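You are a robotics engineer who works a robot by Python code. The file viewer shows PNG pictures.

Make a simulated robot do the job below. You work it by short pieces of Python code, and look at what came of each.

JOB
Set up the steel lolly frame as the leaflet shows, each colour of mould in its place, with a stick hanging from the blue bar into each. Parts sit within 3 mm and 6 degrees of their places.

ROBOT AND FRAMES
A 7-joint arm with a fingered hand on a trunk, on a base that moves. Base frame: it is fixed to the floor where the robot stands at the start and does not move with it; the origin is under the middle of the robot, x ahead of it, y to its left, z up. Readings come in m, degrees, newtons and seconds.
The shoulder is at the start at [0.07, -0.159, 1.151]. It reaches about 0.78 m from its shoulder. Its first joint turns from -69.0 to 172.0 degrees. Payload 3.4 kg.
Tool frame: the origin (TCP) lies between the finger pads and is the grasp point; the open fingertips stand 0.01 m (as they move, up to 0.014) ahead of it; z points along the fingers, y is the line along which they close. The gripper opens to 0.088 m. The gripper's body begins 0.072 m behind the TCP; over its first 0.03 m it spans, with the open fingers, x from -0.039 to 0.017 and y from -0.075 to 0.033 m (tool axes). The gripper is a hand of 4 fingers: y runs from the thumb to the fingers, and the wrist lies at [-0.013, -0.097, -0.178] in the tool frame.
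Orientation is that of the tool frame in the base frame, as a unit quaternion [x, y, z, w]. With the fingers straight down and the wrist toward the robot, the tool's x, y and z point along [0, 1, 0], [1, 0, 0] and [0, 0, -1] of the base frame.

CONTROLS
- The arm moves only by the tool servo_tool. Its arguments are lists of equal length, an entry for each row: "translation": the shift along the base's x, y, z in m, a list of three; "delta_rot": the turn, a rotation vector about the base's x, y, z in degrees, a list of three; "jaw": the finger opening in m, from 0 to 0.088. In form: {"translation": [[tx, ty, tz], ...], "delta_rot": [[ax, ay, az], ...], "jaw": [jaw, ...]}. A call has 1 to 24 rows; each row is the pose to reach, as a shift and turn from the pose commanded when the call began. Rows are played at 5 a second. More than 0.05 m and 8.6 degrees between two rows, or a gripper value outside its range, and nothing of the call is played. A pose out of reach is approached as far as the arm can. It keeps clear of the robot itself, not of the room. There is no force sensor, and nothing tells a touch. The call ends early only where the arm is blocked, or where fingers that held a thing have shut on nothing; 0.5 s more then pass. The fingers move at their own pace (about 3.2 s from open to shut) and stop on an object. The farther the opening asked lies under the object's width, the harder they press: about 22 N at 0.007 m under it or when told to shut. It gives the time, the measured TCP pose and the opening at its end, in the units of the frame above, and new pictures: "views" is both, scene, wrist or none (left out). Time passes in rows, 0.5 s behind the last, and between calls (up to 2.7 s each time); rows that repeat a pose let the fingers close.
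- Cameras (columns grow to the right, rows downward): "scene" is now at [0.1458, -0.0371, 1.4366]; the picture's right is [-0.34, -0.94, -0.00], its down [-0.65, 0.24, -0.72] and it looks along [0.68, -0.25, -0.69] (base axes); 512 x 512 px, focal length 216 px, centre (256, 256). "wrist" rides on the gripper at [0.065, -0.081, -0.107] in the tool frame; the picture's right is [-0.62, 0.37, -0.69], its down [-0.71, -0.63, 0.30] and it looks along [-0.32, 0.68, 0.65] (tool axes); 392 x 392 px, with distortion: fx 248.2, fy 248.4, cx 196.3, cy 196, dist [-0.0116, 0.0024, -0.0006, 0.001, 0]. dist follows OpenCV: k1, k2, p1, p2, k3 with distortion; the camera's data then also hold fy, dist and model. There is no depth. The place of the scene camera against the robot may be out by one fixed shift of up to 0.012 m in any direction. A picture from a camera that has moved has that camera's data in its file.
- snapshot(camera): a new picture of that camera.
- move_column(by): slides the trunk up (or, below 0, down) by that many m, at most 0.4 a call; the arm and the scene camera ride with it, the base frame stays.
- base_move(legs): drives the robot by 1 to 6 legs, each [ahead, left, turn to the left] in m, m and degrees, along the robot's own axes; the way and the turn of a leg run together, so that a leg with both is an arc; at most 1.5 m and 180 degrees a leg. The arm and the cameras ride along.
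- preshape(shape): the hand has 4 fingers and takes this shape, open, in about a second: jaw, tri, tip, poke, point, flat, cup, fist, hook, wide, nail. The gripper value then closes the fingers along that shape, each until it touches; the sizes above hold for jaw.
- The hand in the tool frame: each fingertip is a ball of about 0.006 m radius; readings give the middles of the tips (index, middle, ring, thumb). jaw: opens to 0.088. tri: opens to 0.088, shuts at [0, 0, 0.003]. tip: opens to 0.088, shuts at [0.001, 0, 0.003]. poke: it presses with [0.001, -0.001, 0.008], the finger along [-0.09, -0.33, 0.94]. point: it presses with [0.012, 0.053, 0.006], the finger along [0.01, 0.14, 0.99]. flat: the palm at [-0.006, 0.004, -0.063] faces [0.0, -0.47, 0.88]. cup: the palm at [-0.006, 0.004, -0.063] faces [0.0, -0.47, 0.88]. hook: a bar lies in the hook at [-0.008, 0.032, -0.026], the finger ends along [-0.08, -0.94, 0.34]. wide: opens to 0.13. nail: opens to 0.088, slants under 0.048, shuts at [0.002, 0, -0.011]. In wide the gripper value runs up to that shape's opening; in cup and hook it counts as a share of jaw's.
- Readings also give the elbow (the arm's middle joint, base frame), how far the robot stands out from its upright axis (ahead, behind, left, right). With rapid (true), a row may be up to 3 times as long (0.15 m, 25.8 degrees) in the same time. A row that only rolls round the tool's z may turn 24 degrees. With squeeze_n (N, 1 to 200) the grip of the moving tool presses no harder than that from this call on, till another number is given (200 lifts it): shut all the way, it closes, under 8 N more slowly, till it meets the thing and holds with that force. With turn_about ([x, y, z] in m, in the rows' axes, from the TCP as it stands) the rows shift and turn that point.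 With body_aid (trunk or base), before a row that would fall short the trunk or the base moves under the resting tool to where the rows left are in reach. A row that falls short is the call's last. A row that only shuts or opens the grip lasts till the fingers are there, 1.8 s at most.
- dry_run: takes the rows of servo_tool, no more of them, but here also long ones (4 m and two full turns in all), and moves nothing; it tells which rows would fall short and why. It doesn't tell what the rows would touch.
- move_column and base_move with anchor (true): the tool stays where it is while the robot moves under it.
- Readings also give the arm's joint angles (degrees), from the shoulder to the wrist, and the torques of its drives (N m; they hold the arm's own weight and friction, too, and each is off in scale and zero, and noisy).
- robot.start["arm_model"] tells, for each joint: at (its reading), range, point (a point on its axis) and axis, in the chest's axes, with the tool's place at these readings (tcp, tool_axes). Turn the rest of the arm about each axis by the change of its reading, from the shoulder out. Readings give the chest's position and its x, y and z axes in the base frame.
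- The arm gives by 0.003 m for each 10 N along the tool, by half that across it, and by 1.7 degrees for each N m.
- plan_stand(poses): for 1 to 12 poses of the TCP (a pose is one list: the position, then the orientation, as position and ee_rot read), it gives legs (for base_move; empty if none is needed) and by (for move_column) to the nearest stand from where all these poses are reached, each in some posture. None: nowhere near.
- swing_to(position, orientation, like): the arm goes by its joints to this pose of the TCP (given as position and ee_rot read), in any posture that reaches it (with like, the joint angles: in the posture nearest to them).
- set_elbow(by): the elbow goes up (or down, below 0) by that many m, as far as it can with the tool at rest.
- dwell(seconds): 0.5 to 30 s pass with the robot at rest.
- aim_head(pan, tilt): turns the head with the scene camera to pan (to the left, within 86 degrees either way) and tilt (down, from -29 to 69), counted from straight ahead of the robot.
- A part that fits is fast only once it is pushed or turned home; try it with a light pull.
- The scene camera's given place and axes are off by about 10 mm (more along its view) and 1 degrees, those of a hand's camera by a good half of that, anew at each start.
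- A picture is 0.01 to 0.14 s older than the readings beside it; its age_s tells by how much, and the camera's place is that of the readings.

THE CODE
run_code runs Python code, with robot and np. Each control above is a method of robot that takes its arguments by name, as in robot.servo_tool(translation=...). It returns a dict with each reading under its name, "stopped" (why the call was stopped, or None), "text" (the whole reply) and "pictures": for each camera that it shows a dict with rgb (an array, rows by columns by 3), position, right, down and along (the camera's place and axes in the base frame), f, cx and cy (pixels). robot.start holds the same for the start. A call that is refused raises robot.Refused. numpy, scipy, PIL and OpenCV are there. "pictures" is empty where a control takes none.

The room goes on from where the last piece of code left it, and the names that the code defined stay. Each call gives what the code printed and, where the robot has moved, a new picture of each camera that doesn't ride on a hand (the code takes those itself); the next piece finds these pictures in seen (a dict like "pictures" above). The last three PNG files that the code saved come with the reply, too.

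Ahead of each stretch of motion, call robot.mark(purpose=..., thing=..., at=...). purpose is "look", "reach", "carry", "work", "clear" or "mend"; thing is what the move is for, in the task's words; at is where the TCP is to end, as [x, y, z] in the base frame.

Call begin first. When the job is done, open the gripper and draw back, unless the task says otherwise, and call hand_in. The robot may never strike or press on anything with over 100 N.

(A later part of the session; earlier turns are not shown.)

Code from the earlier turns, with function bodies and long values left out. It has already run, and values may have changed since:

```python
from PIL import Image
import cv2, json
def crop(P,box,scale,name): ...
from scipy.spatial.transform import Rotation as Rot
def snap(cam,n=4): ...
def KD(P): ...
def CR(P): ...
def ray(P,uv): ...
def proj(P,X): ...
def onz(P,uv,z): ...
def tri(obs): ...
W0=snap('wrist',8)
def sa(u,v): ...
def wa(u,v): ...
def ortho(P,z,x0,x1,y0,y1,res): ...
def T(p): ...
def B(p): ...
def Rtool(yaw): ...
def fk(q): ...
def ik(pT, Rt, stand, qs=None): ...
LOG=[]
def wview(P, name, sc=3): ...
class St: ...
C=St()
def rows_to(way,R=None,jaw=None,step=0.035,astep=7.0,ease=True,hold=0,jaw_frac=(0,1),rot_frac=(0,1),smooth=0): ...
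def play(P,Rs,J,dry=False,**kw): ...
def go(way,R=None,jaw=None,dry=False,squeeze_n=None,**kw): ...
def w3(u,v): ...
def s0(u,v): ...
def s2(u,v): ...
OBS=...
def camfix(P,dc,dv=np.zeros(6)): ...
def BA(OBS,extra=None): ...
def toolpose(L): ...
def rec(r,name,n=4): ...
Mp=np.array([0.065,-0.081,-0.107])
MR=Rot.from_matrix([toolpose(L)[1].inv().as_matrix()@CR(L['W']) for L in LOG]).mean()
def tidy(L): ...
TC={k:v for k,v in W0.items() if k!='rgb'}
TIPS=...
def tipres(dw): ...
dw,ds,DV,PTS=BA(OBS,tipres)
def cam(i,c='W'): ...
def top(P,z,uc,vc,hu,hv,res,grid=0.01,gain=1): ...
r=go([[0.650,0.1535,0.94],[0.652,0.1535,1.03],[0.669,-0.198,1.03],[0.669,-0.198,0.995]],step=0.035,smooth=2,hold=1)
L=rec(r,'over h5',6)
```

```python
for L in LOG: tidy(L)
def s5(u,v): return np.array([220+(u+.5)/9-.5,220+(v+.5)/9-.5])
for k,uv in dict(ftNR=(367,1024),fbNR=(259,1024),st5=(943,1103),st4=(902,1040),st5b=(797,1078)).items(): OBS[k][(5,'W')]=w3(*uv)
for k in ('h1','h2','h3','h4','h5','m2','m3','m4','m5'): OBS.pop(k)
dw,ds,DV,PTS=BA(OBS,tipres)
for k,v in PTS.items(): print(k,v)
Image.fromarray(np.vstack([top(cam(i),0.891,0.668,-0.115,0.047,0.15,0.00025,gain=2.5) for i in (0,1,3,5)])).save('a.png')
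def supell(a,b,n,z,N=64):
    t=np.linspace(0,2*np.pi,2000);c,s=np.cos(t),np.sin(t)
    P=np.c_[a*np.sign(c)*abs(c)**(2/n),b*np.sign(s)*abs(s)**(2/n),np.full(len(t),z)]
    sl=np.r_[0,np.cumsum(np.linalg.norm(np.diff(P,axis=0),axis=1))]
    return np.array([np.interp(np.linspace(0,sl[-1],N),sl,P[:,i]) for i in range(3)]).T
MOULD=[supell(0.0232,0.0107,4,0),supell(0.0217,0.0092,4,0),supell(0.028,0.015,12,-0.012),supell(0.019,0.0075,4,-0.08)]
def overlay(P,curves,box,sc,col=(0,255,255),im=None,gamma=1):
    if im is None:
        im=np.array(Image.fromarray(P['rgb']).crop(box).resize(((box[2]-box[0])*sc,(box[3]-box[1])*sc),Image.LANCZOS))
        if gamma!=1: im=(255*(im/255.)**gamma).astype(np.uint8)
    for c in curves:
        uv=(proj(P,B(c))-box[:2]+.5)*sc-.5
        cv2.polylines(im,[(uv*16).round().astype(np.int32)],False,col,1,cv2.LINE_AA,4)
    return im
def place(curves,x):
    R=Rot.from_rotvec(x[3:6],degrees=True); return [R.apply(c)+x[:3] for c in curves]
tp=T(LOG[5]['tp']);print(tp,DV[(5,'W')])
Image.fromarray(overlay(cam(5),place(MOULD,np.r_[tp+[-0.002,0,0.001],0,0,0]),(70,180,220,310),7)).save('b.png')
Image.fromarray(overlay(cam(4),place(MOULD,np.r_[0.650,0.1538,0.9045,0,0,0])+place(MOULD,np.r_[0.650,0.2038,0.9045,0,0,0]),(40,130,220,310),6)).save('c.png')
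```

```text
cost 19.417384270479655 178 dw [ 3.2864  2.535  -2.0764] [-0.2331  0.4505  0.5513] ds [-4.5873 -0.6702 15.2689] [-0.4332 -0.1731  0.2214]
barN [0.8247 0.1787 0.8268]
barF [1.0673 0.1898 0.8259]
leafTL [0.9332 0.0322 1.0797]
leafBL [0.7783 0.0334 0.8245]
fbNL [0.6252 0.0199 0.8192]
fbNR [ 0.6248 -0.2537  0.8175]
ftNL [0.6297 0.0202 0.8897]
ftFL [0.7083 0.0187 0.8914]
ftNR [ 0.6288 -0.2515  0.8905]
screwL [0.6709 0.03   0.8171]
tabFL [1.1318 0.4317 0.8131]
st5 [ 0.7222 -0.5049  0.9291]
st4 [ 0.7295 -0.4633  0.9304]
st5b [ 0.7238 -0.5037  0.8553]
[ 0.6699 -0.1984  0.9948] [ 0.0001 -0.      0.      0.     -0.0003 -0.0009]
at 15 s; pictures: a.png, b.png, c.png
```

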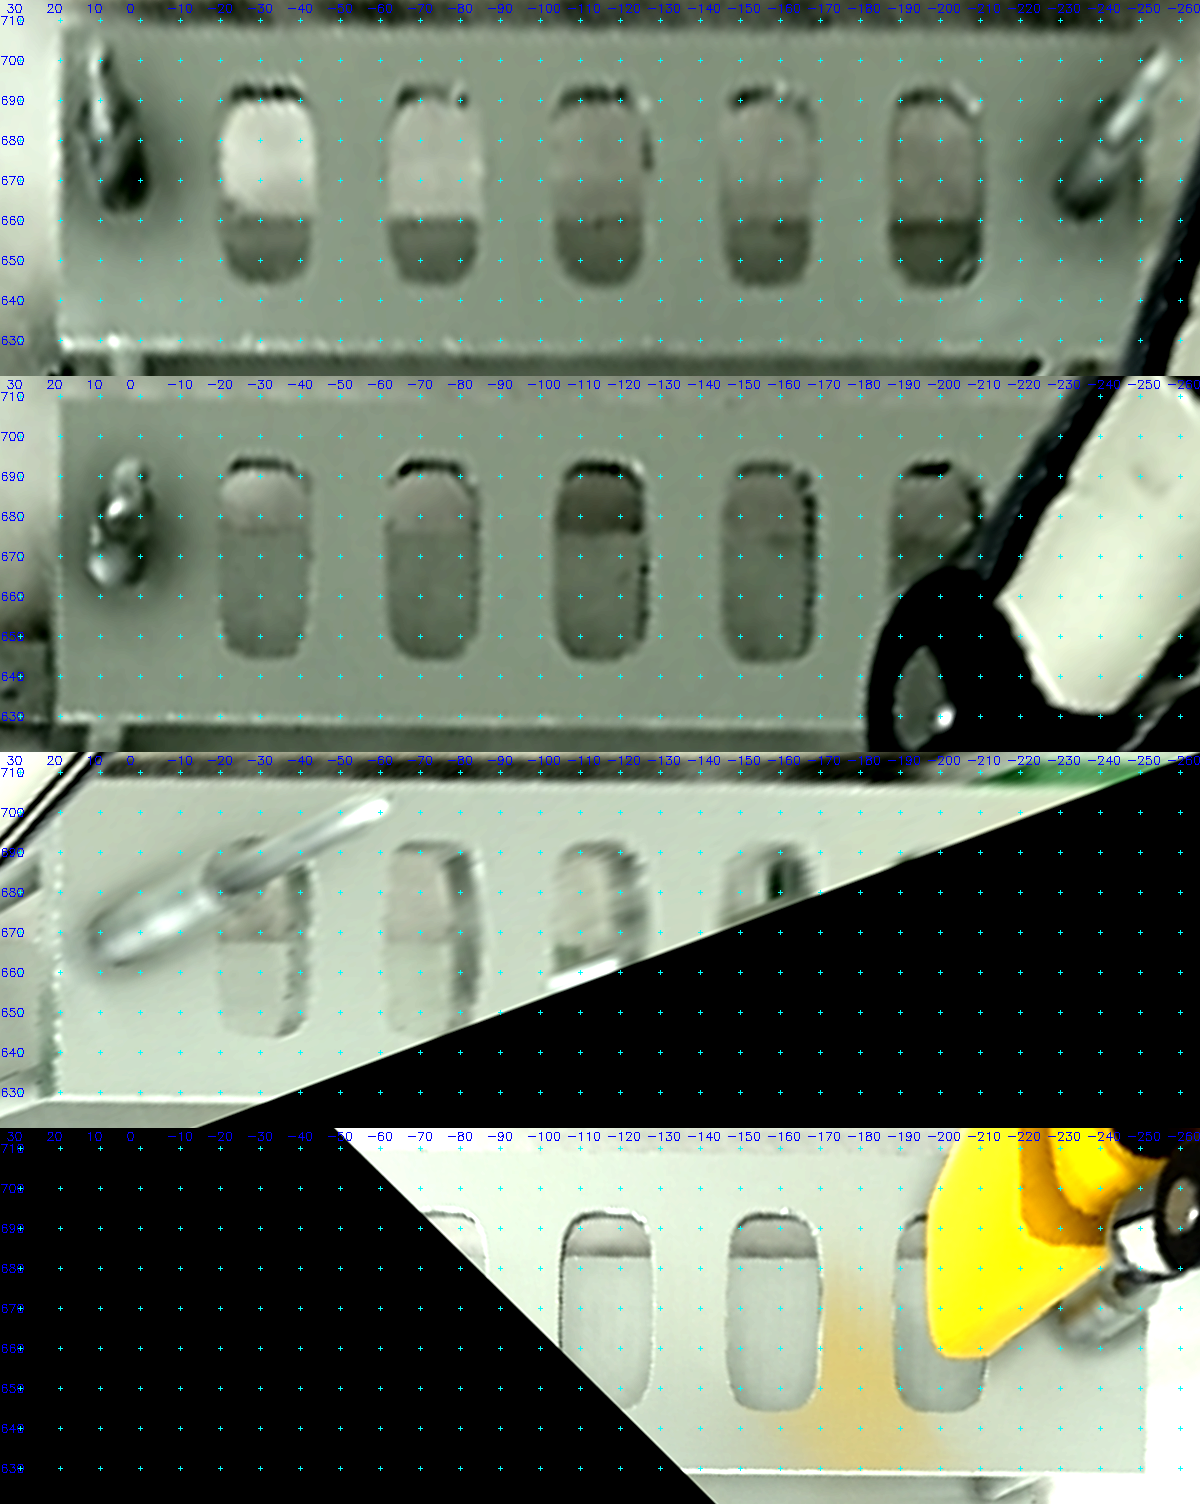

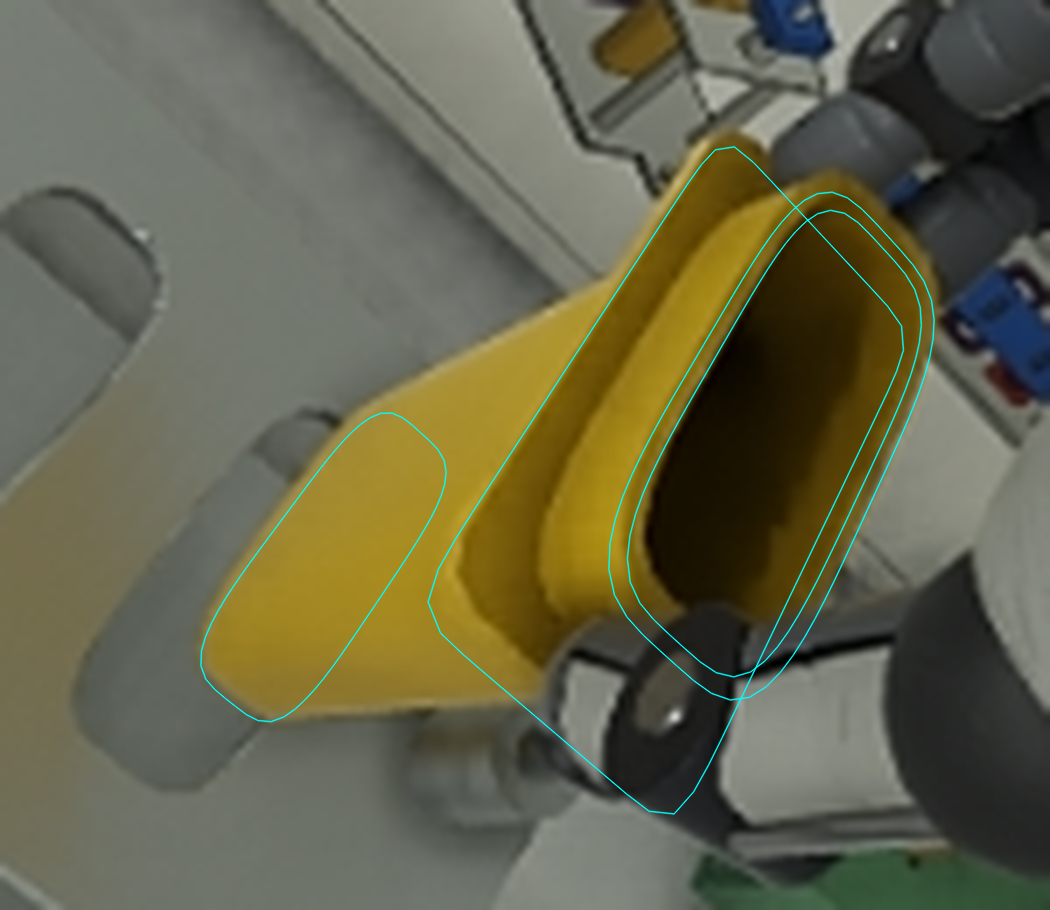

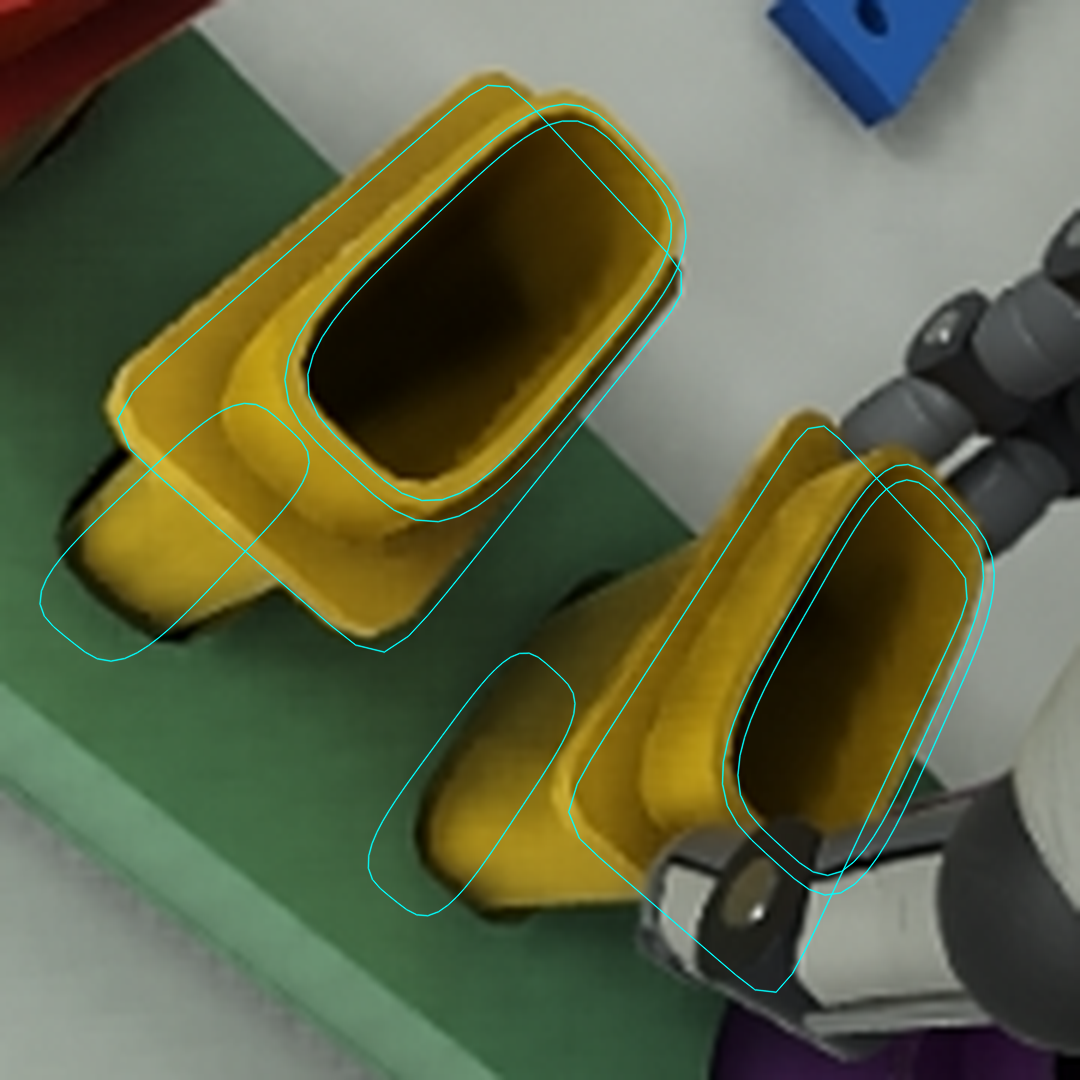

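```python
r=go([[0.668,-0.199,0.975],[0.668,-0.199,0.9035]],step=0.018,hold=1)
print(r['fingertips'],r['joint torques'])
L=rec(r,'in h5',4)
crop(L['W'],(0,100,300,392),4,'b.png')
```

```text
t 17.4 cmd [ 0.668  -0.199   0.9035] meas-cmd mm [-0.3  0.6  2. ] rot [ 0.11 -0.23  0.06] open 0.0419 q [123.2, 68.8, 35.3, 91.9, -95.8, -31.8, 27.2]
[[0.0075, 0.0238, 0.0028], [-0.0067, 0.0255, 0.0025], [-0.021, -0.0039, -0.055], [0.0007, -0.0299, 0.0036]] [6.99, -5.42, 3.85, -0.66, 0.01, 0.23, 0.04]
view 6
at 17 s; pictures: scene, b.png
```

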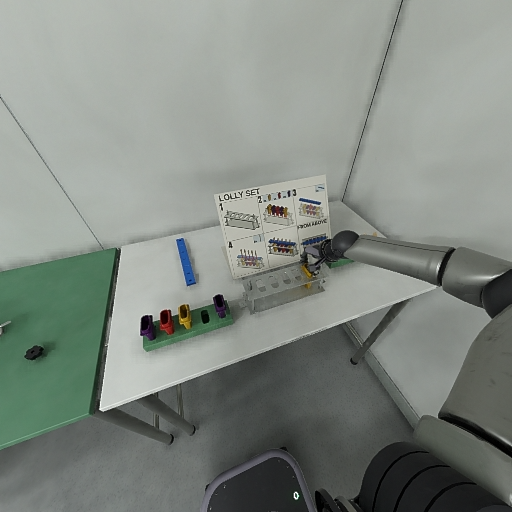

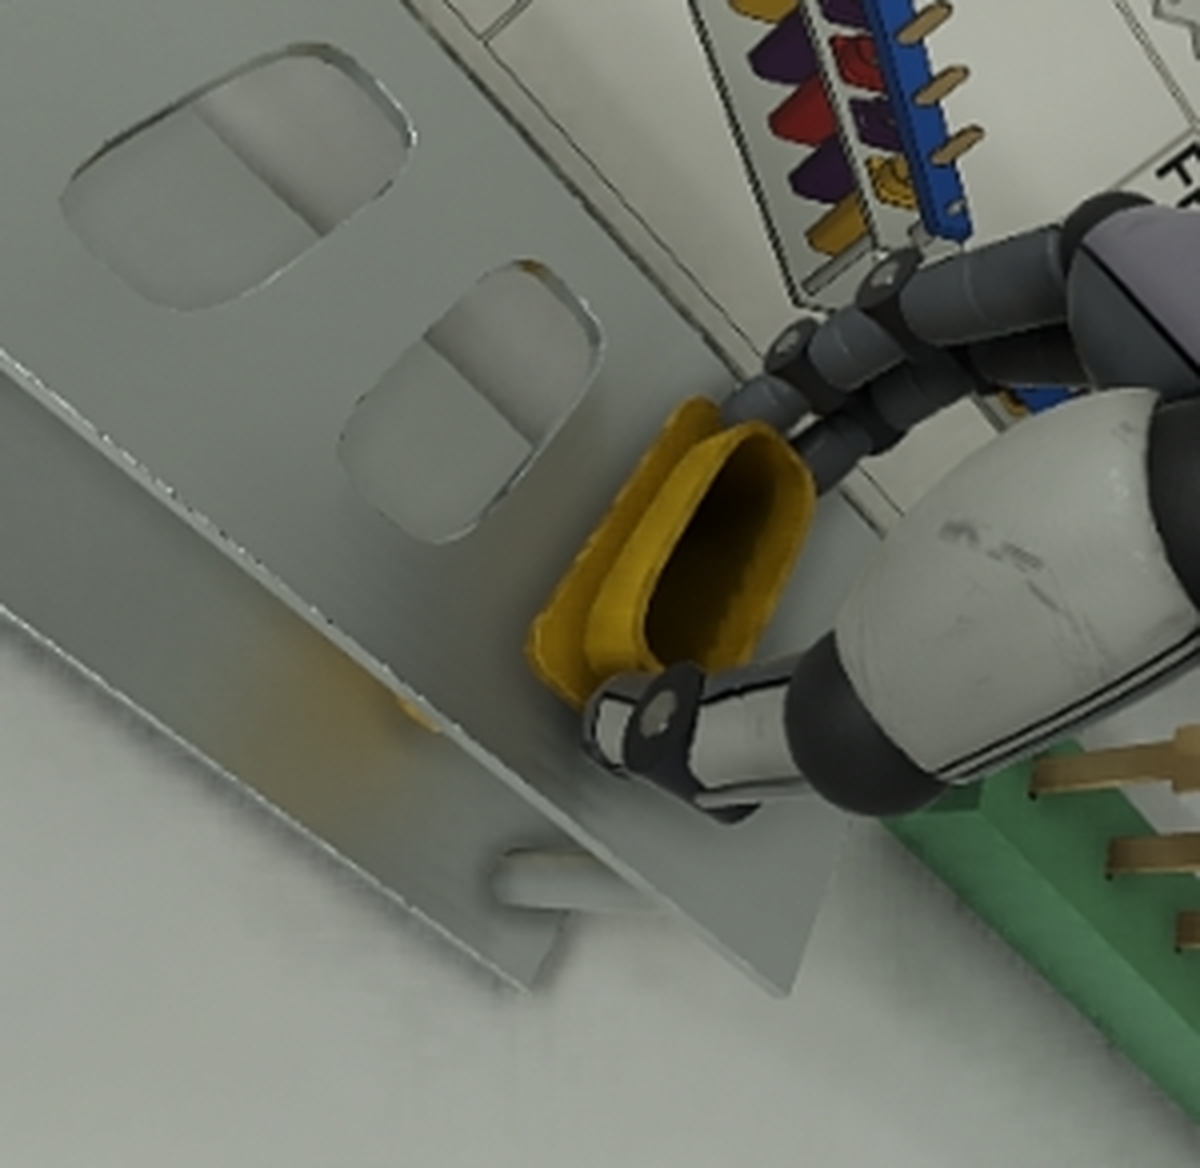

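```python
def release_and_pick(name,prev,u,v):
    robot.mark(purpose='clear',thing=prev,at=list(B([C.p[0],C.p[1],0.97])))
    go([C.p],jaw=0.06)
    robot.mark(purpose='reach',thing=name,at=list(B([u,v,0.902])))
    r=go([[C.p[0],C.p[1],0.92],[C.p[0],C.p[1],0.975],[u,v,0.975],[u,v,0.93]],step=0.04,smooth=2)
    L=rec(r,'hover '+name,4)
    Image.fromarray(overlay(cam(-1),place(MOULD[:3],np.r_[u,v,0.9045,0,0,0]),(0,0,392,392),3,gamma=0.7)).save('b.png')
release_and_pick('purple mould','yellow mould',0.6505,0.104)
```

```text
t 18.9 cmd [ 0.668  -0.199   0.9035] meas-cmd mm [ 0.1 -1.1  0.5] rot [ 0.09 -0.07  0.06] open 0.0618 q [123.0, 68.7, 35.2, 91.9, -95.8, -31.7, 27.2]
t 22.0 cmd [0.6505 0.104  0.93  ] meas-cmd mm [0.7 0.2 1.6] rot [0.07 0.09 0.06] open 0.0612 q [118.1, 31.4, 48.6, 109.8, -117.9, -51.2, 91.3]
view 7
at 22 s; pictures: scene, b.png
```

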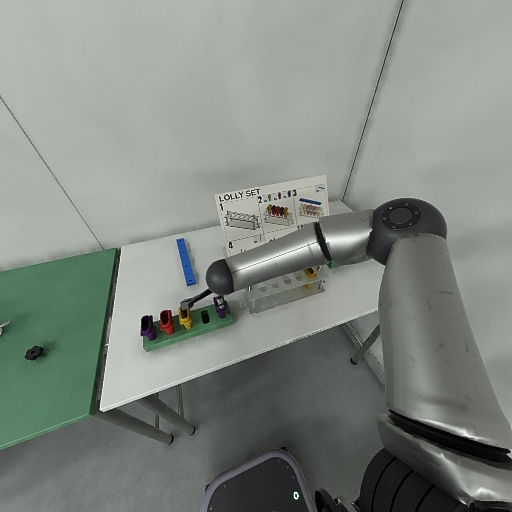

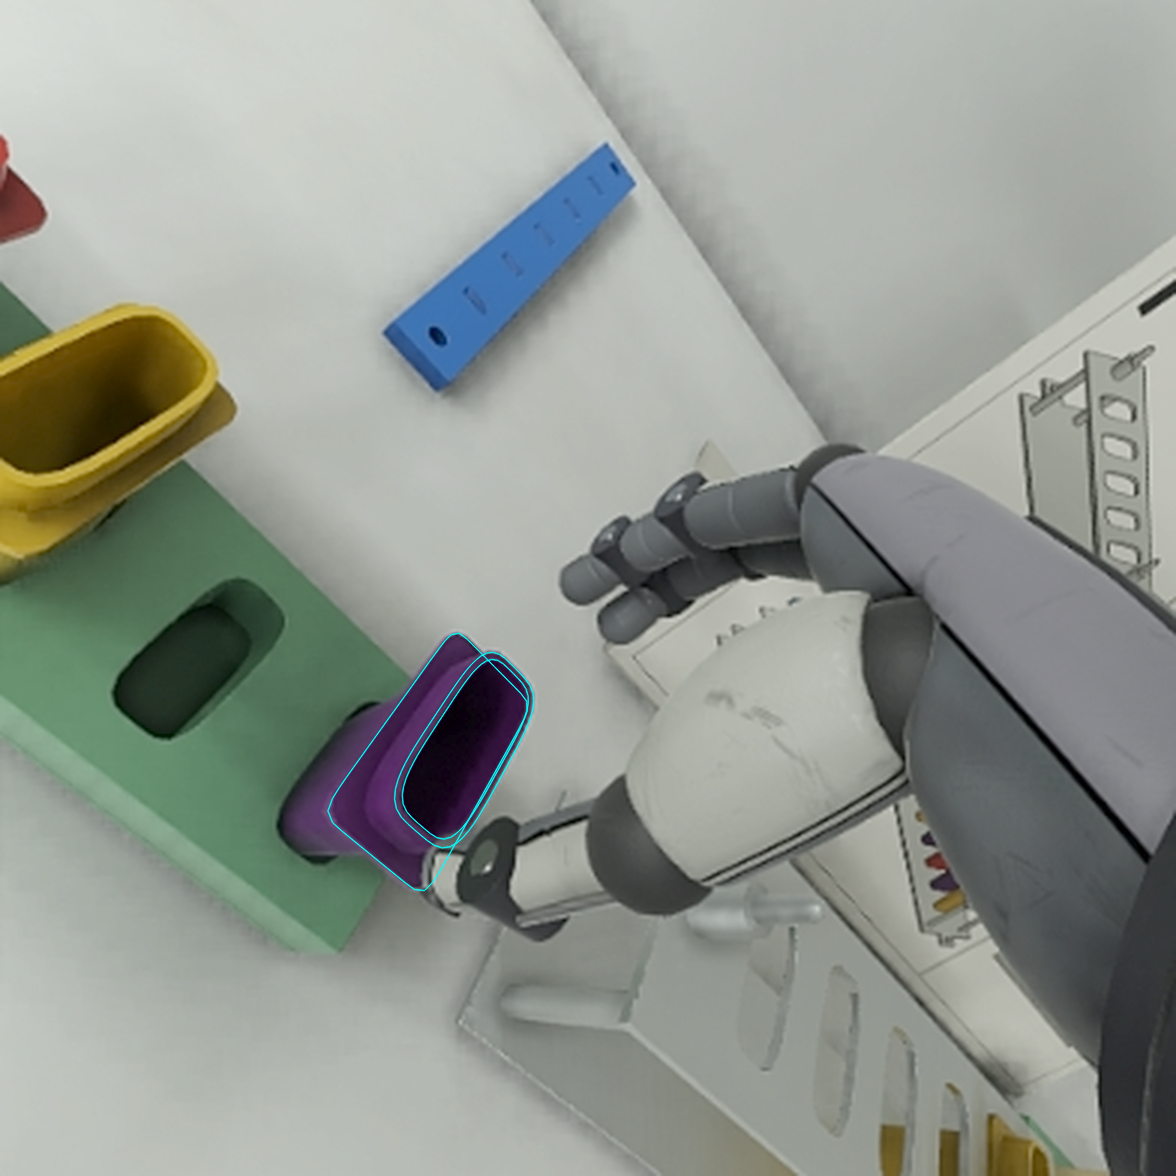

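```python
HOLE={1:(0.6690,-0.0315),2:(0.6688,-0.0735),3:(0.6685,-0.1155),4:(0.6683,-0.1575),5:(0.668,-0.1995)}
def grip_and_carry(name,u,v,h):
    go([[u,v,0.902]],step=0.015,hold=1)
    r=go([C.p],jaw=0.0,squeeze_n=10); print(r['fingertips'])
    rec(r,'grip '+name,2)
    assert 0.038<r['opening']<0.047
    hu,hv=HOLE[h]
    robot.mark(purpose='carry',thing=name,at=list(B([hu,hv,0.904])))
    r=go([[u,v,0.94],[u+0.002,v,1.03],[hu,hv,1.03],[hu,hv,0.99]],step=0.035,smooth=2)
    L=rec(r,'over h%d'%h,4); P=cam(-1); tp=T(L['tp'])
    Image.fromarray(overlay(P,place(MOULD,np.r_[tp+[0,0,0.001],0,0,0])+place([supell(0.025,0.012,3.5,0)],np.r_[hu,hv,0.8915,0,0,0]),(30,150,230,330),5,gamma=0.7)).save('b.png')
grip_and_carry('purple mould',0.6505,0.1042,4)
```

```text
t 23.1 cmd [0.6505 0.1042 0.902 ] meas-cmd mm [ 0.5 -0.2  0.2] rot [0.07 0.09 0.06] open 0.0612 q [114.6, 30.4, 47.2, 108.8, -122.8, -49.9, 95.0]
t 25.1 cmd [0.6505 0.1042 0.902 ] meas-cmd mm [0.9 0.9 2.5] rot [ 0.09 -0.07  0.06] open 0.0417 q [114.7, 30.4, 47.3, 108.9, -122.9, -50.0, 95.1]
[[0.0073, 0.0231, 0.0026], [-0.0071, 0.0257, 0.0029], [-0.0212, -0.005, -0.0513], [-0.0002, -0.0314, 0.0022]]
view 8
t 28.8 cmd [ 0.6683 -0.1575  0.99  ] meas-cmd mm [-0.1 -0.2  1.6] rot [ 0.09 -0.07  0.06] open 0.0415 q [133.0, 68.5, 40.3, 98.6, -95.2, -46.1, 31.2]
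view 9
at 29 s; pictures: scene, b.png
```

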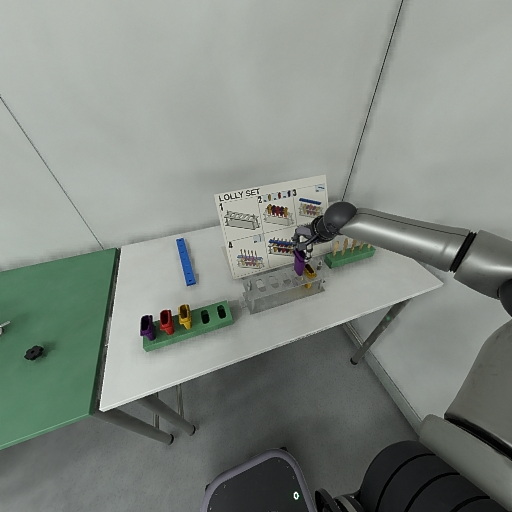

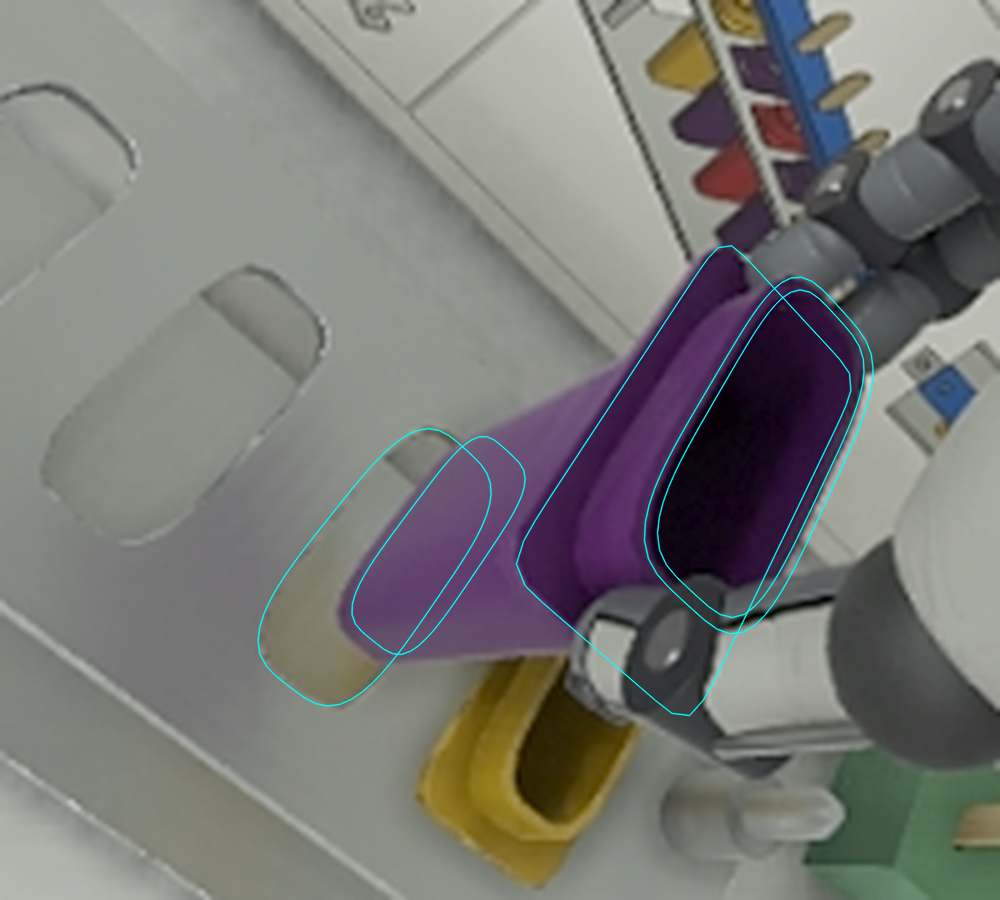

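```python
def lower(h,du=0,dv=0):
    hu,hv=HOLE[h]
    r=go([[hu+du,hv+dv,0.975],[hu+du,hv+dv,0.9040]],step=0.018,hold=1)
    print(r['fingertips'],r['joint torques'])
    L=rec(r,'in h%d'%h,4)
    Image.fromarray(overlay(cam(-1),sum([place(MOULD[:3],np.r_[HOLE[k],0.9055,0,0,0]) for k in range(h,6)],[]),(0,120,300,392),3,gamma=0.7)).save('a.png')
    return r
r=lower(4,0.0005)
```

```text
t 30.7 cmd [ 0.6688 -0.1575  0.904 ] meas-cmd mm [-0.3 -0.3  1.6] rot [ 0.02 -0.16  0.06] open 0.0411 q [121.3, 66.2, 37.9, 97.0, -104.9, -33.8, 40.0]
[[0.0075, 0.0241, 0.0038], [-0.0071, 0.0259, 0.0043], [-0.0208, -0.0045, -0.0552], [-0.0006, -0.0318, 0.0016]] [7.63, -4.6, 3.94, -0.48, -0.08, 0.28, 0.03]
view 10
at 31 s; pictures: scene, a.png
```

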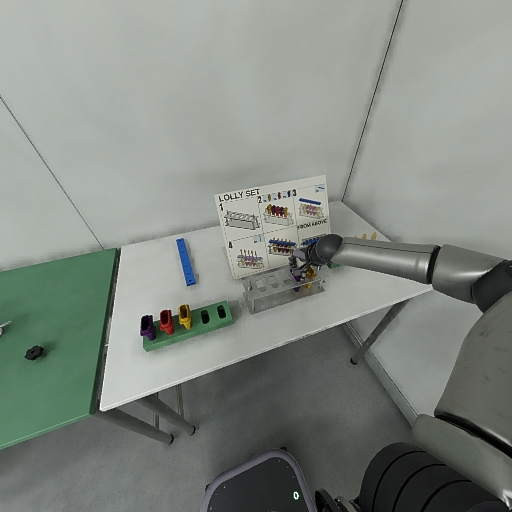

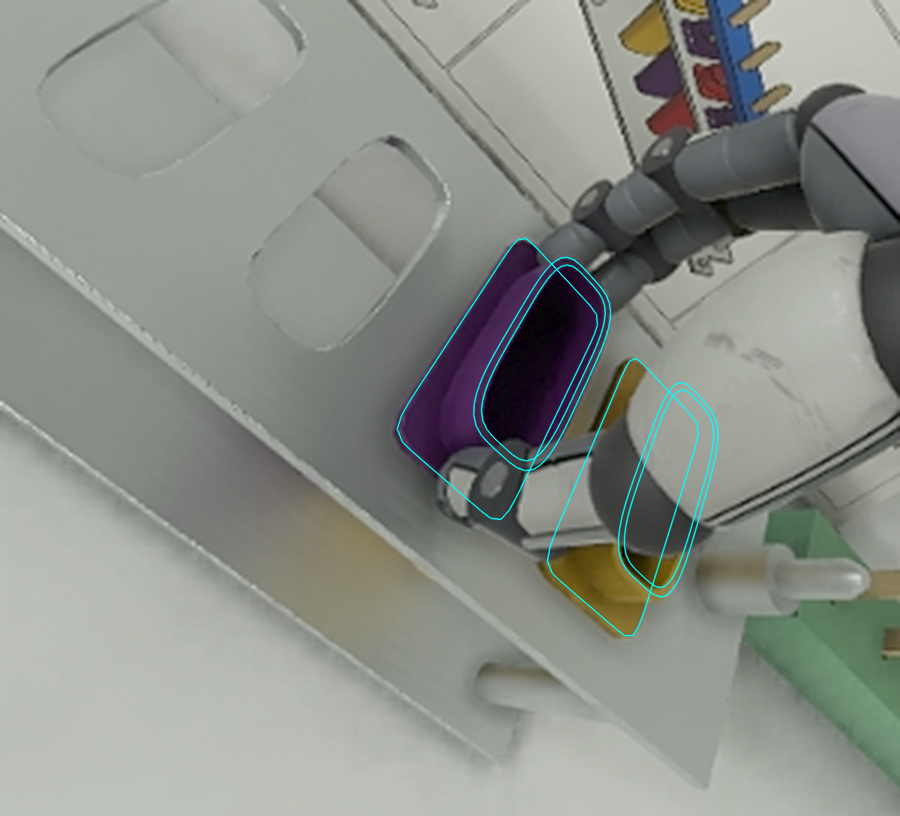

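```python
release_and_pick('red mould','purple mould',0.651,0.2543)
```

```text
t 32.1 cmd [ 0.6688 -0.1575  0.904 ] meas-cmd mm [ 0.8  0.3 -0.6] rot [ 0.09 -0.07  0.06] open 0.0613 q [121.2, 66.2, 37.8, 97.0, -105.0, -33.7, 40.1]
t 36.7 cmd [0.651  0.2543 0.93  ] meas-cmd mm [0.8 0.2 0.1] rot [ 0.09 -0.07  0.06] open 0.0613 q [111.7, 5.6, 57.5, 92.4, -109.7, -58.1, 97.0]
view 11
at 37 s; pictures: scene, b.png
```

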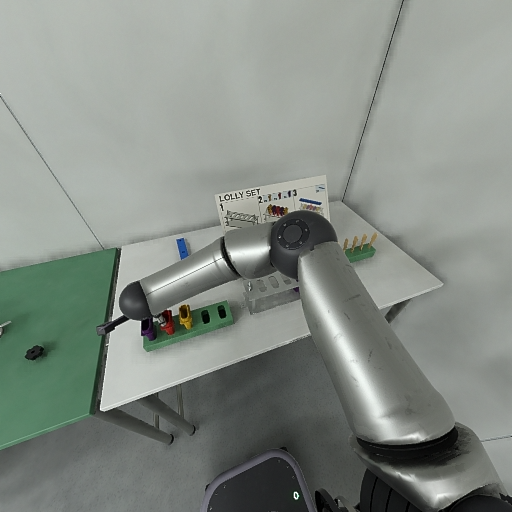

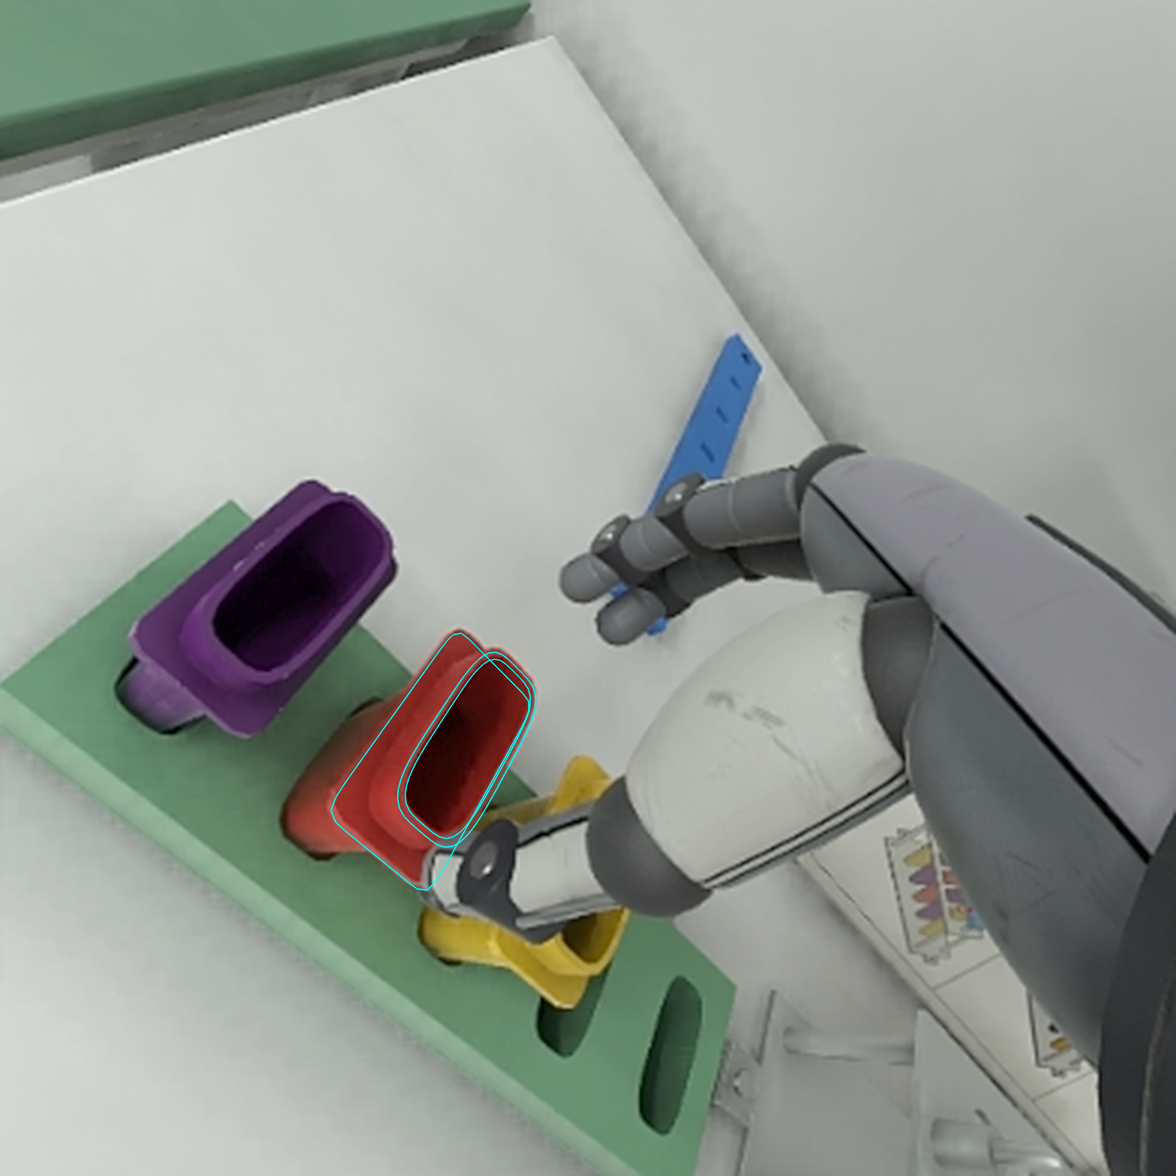

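```python
grip_and_carry('red mould',0.6517,0.2543,3)
```

```text
t 37.8 cmd [0.6517 0.2543 0.902 ] meas-cmd mm [-0.3 -0.3  0.4] rot [0.07 0.09 0.06] open 0.0613 q [108.9, 4.1, 55.1, 91.1, -112.7, -56.2, 99.8]
t 39.5 cmd [0.6517 0.2543 0.902 ] meas-cmd mm [0.3 0.8 2.2] rot [ 0.02 -0.16  0.06] open 0.044 q [109.0, 4.2, 55.1, 91.3, -112.8, -56.2, 99.9]
[[0.0075, 0.026, 0.0027], [-0.0071, 0.027, 0.0031], [-0.0214, -0.0056, -0.0496], [0.0002, -0.0303, 0.003]]
view 12
t 44.2 cmd [ 0.6685 -0.1155  0.99  ] meas-cmd mm [-0.7 -0.2  1. ] rot [0.07 0.09 0.06] open 0.042 q [128.9, 66.1, 45.7, 103.0, -100.6, -48.6, 40.6]
view 13
at 44 s; pictures: scene, b.png
```

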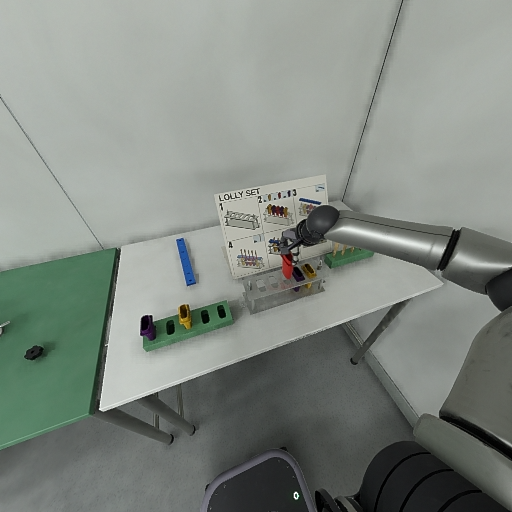

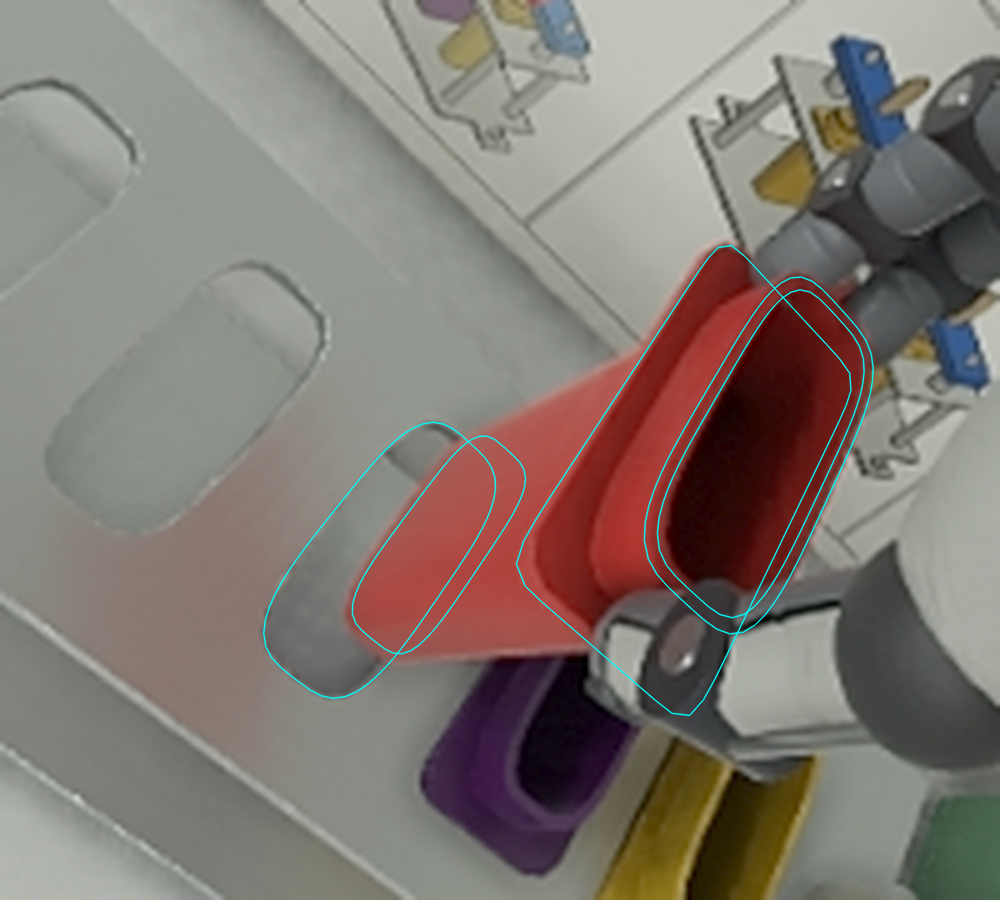

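```python
r=lower(3,0.0)
if abs(T(r['position'])[2]-0.905)<0.003 and not r['stopped']:
    release_and_pick('purple mould','red mould',0.652,0.3045)
```

```text
t 46.1 cmd [ 0.6685 -0.1155  0.904 ] meas-cmd mm [0.3 0.7 1. ] rot [ 0.02 -0.16  0.06] open 0.0421 q [116.8, 64.0, 43.9, 101.4, -112.9, -38.0, 50.7]
[[0.0075, 0.0246, 0.003], [-0.0075, 0.0268, 0.0029], [-0.0223, -0.0037, -0.0544], [-0.0011, -0.0311, 0.0029]] [8.42, -3.19, 4.48, -0.26, -0.12, 0.35, 0.05]
view 14
t 47.4 cmd [ 0.6685 -0.1155  0.904 ] meas-cmd mm [ 0.3  0.5 -0.4] rot [0.07 0.09 0.06] open 0.0616 q [116.8, 64.1, 43.8, 101.5, -112.9, -38.0, 50.8]
t 52.1 cmd [0.652  0.3045 0.93  ] meas-cmd mm [-0.1 -0.1  0. ] rot [0.07 0.09 0.06] open 0.0611 q [106.9, -1.9, 62.3, 82.8, -108.9, -62.2, 94.5]
view 15
at 52 s; pictures: scene, a.png, b.png
```

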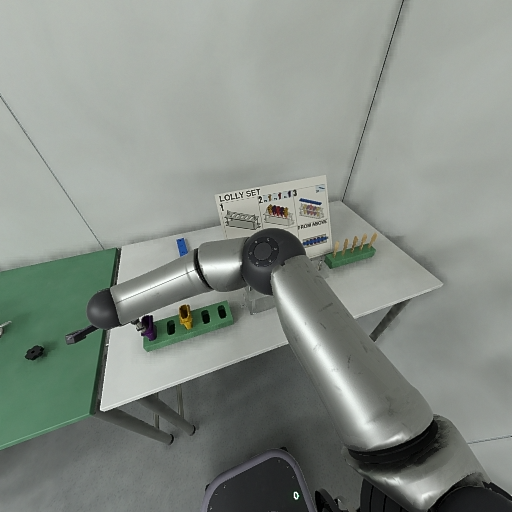

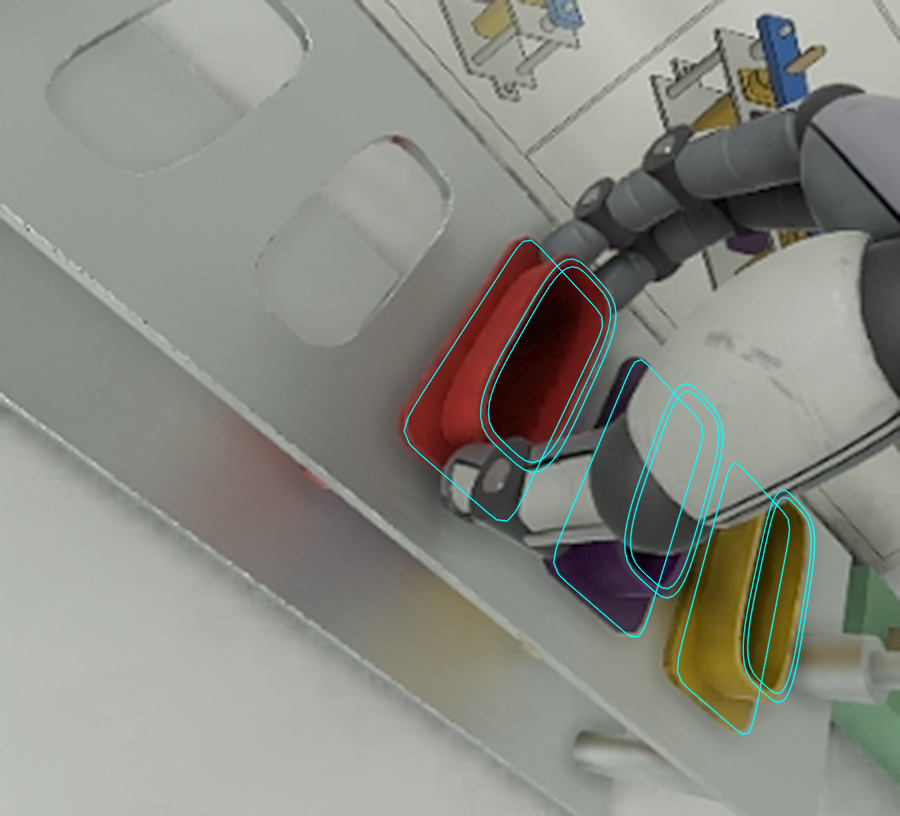

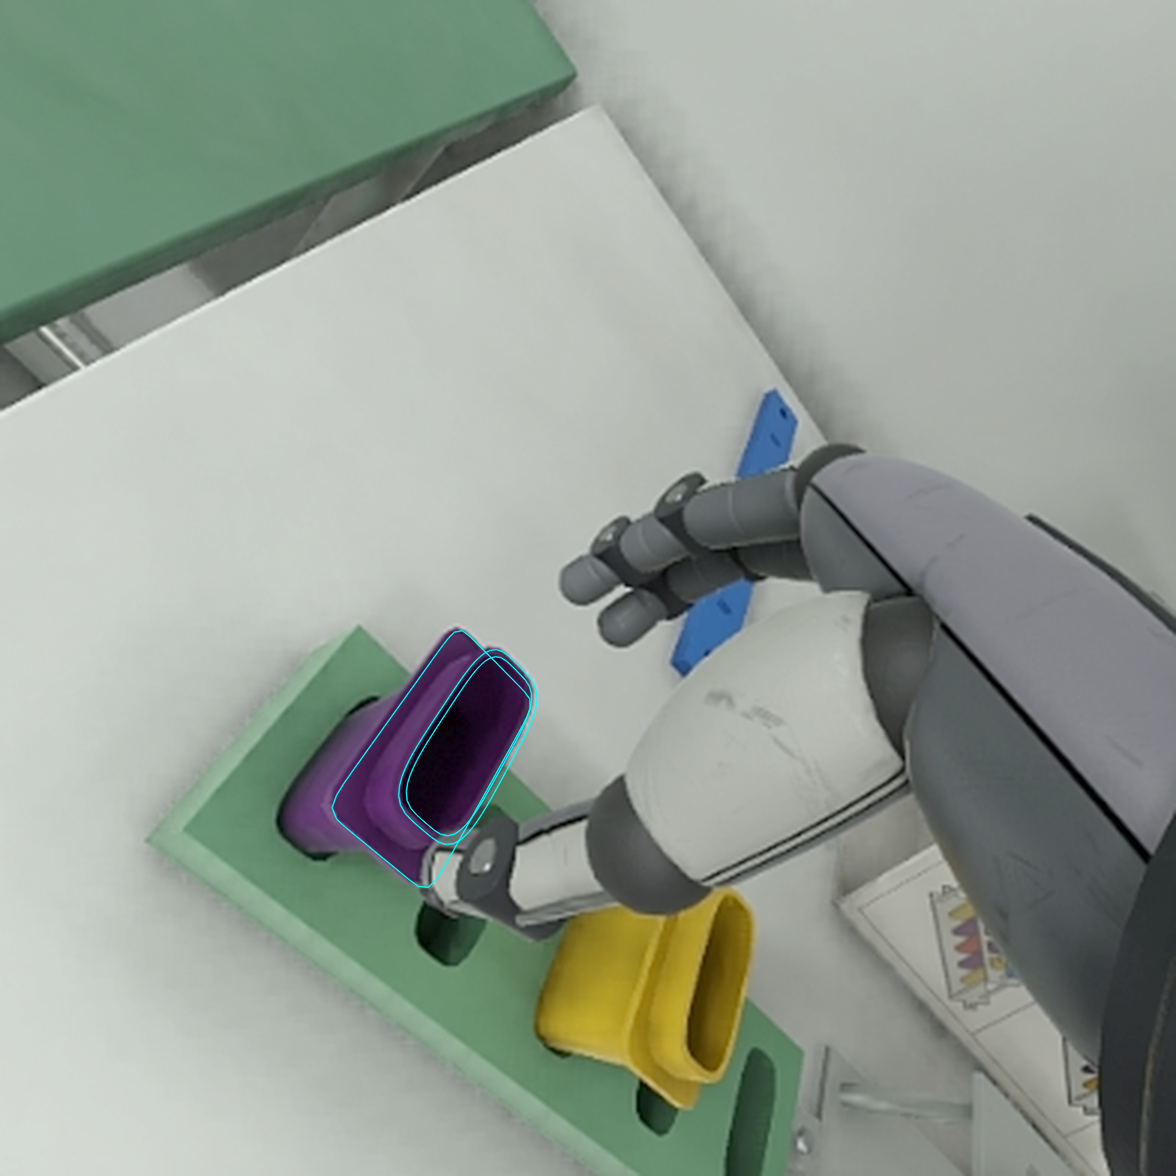

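```python
grip_and_carry('purple mould',0.6522,0.3047,2)
```

```text
t 53.1 cmd [0.6522 0.3047 0.902 ] meas-cmd mm [0.1 0.5 2.3] rot [ 0.09 -0.07  0.06] open 0.0611 q [104.4, -3.4, 59.8, 81.4, -111.1, -60.1, 96.7]
t 55.2 cmd [0.6522 0.3047 0.902 ] meas-cmd mm [1.  0.2 1.7] rot [ 0.02 -0.16  0.06] open 0.0421 q [104.5, -3.4, 59.8, 81.4, -111.2, -60.2, 96.8]
[[0.0069, 0.0255, 0.0031], [-0.0074, 0.027, 0.003], [-0.0209, -0.0061, -0.0516], [-0.0003, -0.0311, 0.0017]]
view 16
t 60.3 cmd [ 0.6688 -0.0735  0.99  ] meas-cmd mm [1.3 0.5 1.4] rot [ 0.09 -0.07  0.06] open 0.0413 q [122.3, 62.8, 53.7, 105.8, -105.6, -52.1, 49.1]
view 17
at 60 s; pictures: scene, b.png
```

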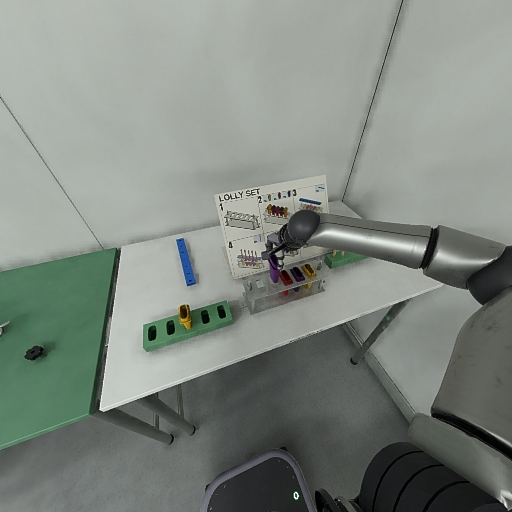

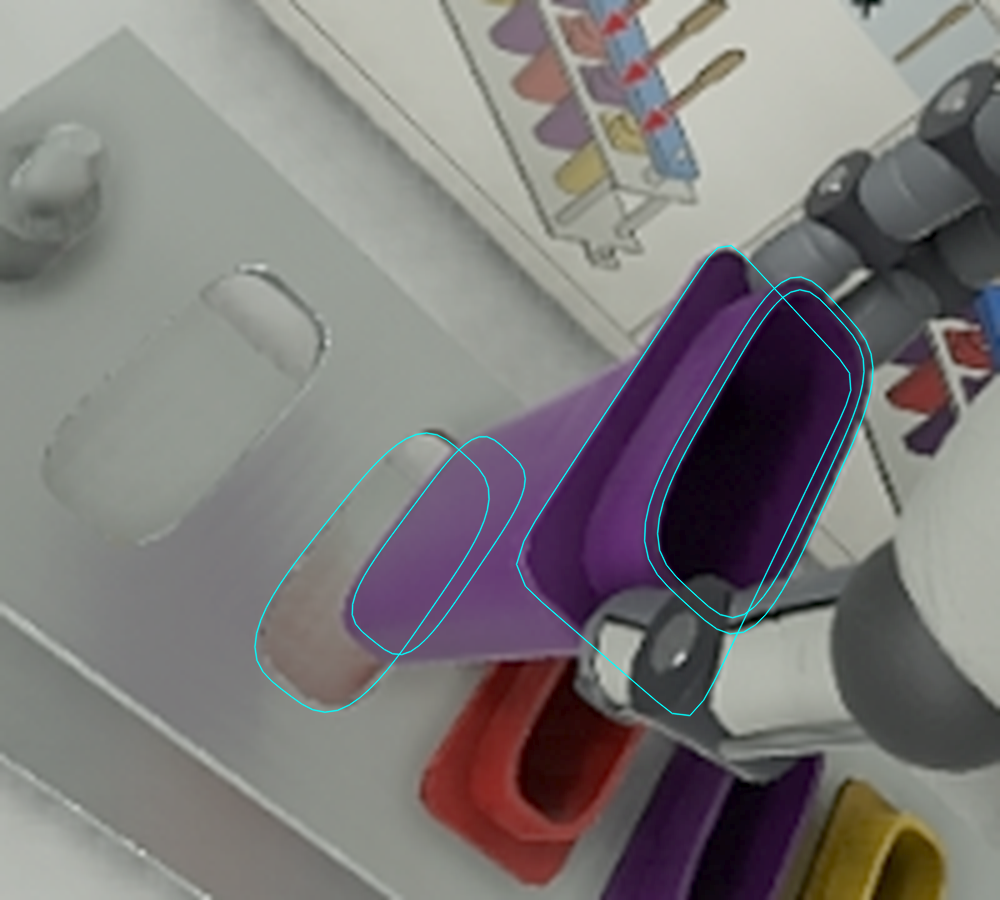

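```python
r=lower(2,0.0005)
if abs(T(r['position'])[2]-0.905)<0.003 and not r['stopped']:
    release_and_pick('yellow mould','purple mould',0.6513,0.2043)
```

```text
t 62.1 cmd [ 0.6693 -0.0735  0.904 ] meas-cmd mm [-0.9  0.3  2.1] rot [ 0.09 -0.07  0.06] open 0.0413 q [113.1, 60.4, 48.8, 104.4, -117.9, -42.1, 59.4]
[[0.0071, 0.0242, 0.0037], [-0.0078, 0.0256, 0.004], [-0.0212, -0.0038, -0.0553], [0.0004, -0.0311, 0.0037]] [8.81, -2.6, 4.32, -0.53, -0.2, 0.25, 0.03]
view 18
t 63.5 cmd [ 0.6693 -0.0735  0.904 ] meas-cmd mm [-0.1  0.7  0.2] rot [ 0.09 -0.07  0.06] open 0.06 q [111.4, 61.0, 50.6, 104.4, -118.5, -42.6, 58.9]
t 66.5 cmd [0.6513 0.2043 0.93  ] meas-cmd mm [1.4 0.  0.7] rot [0.07 0.09 0.06] open 0.0591 q [108.2, 17.6, 61.8, 99.8, -116.5, -61.7, 93.5]
view 19
at 66 s; pictures: scene, a.png, b.png
```

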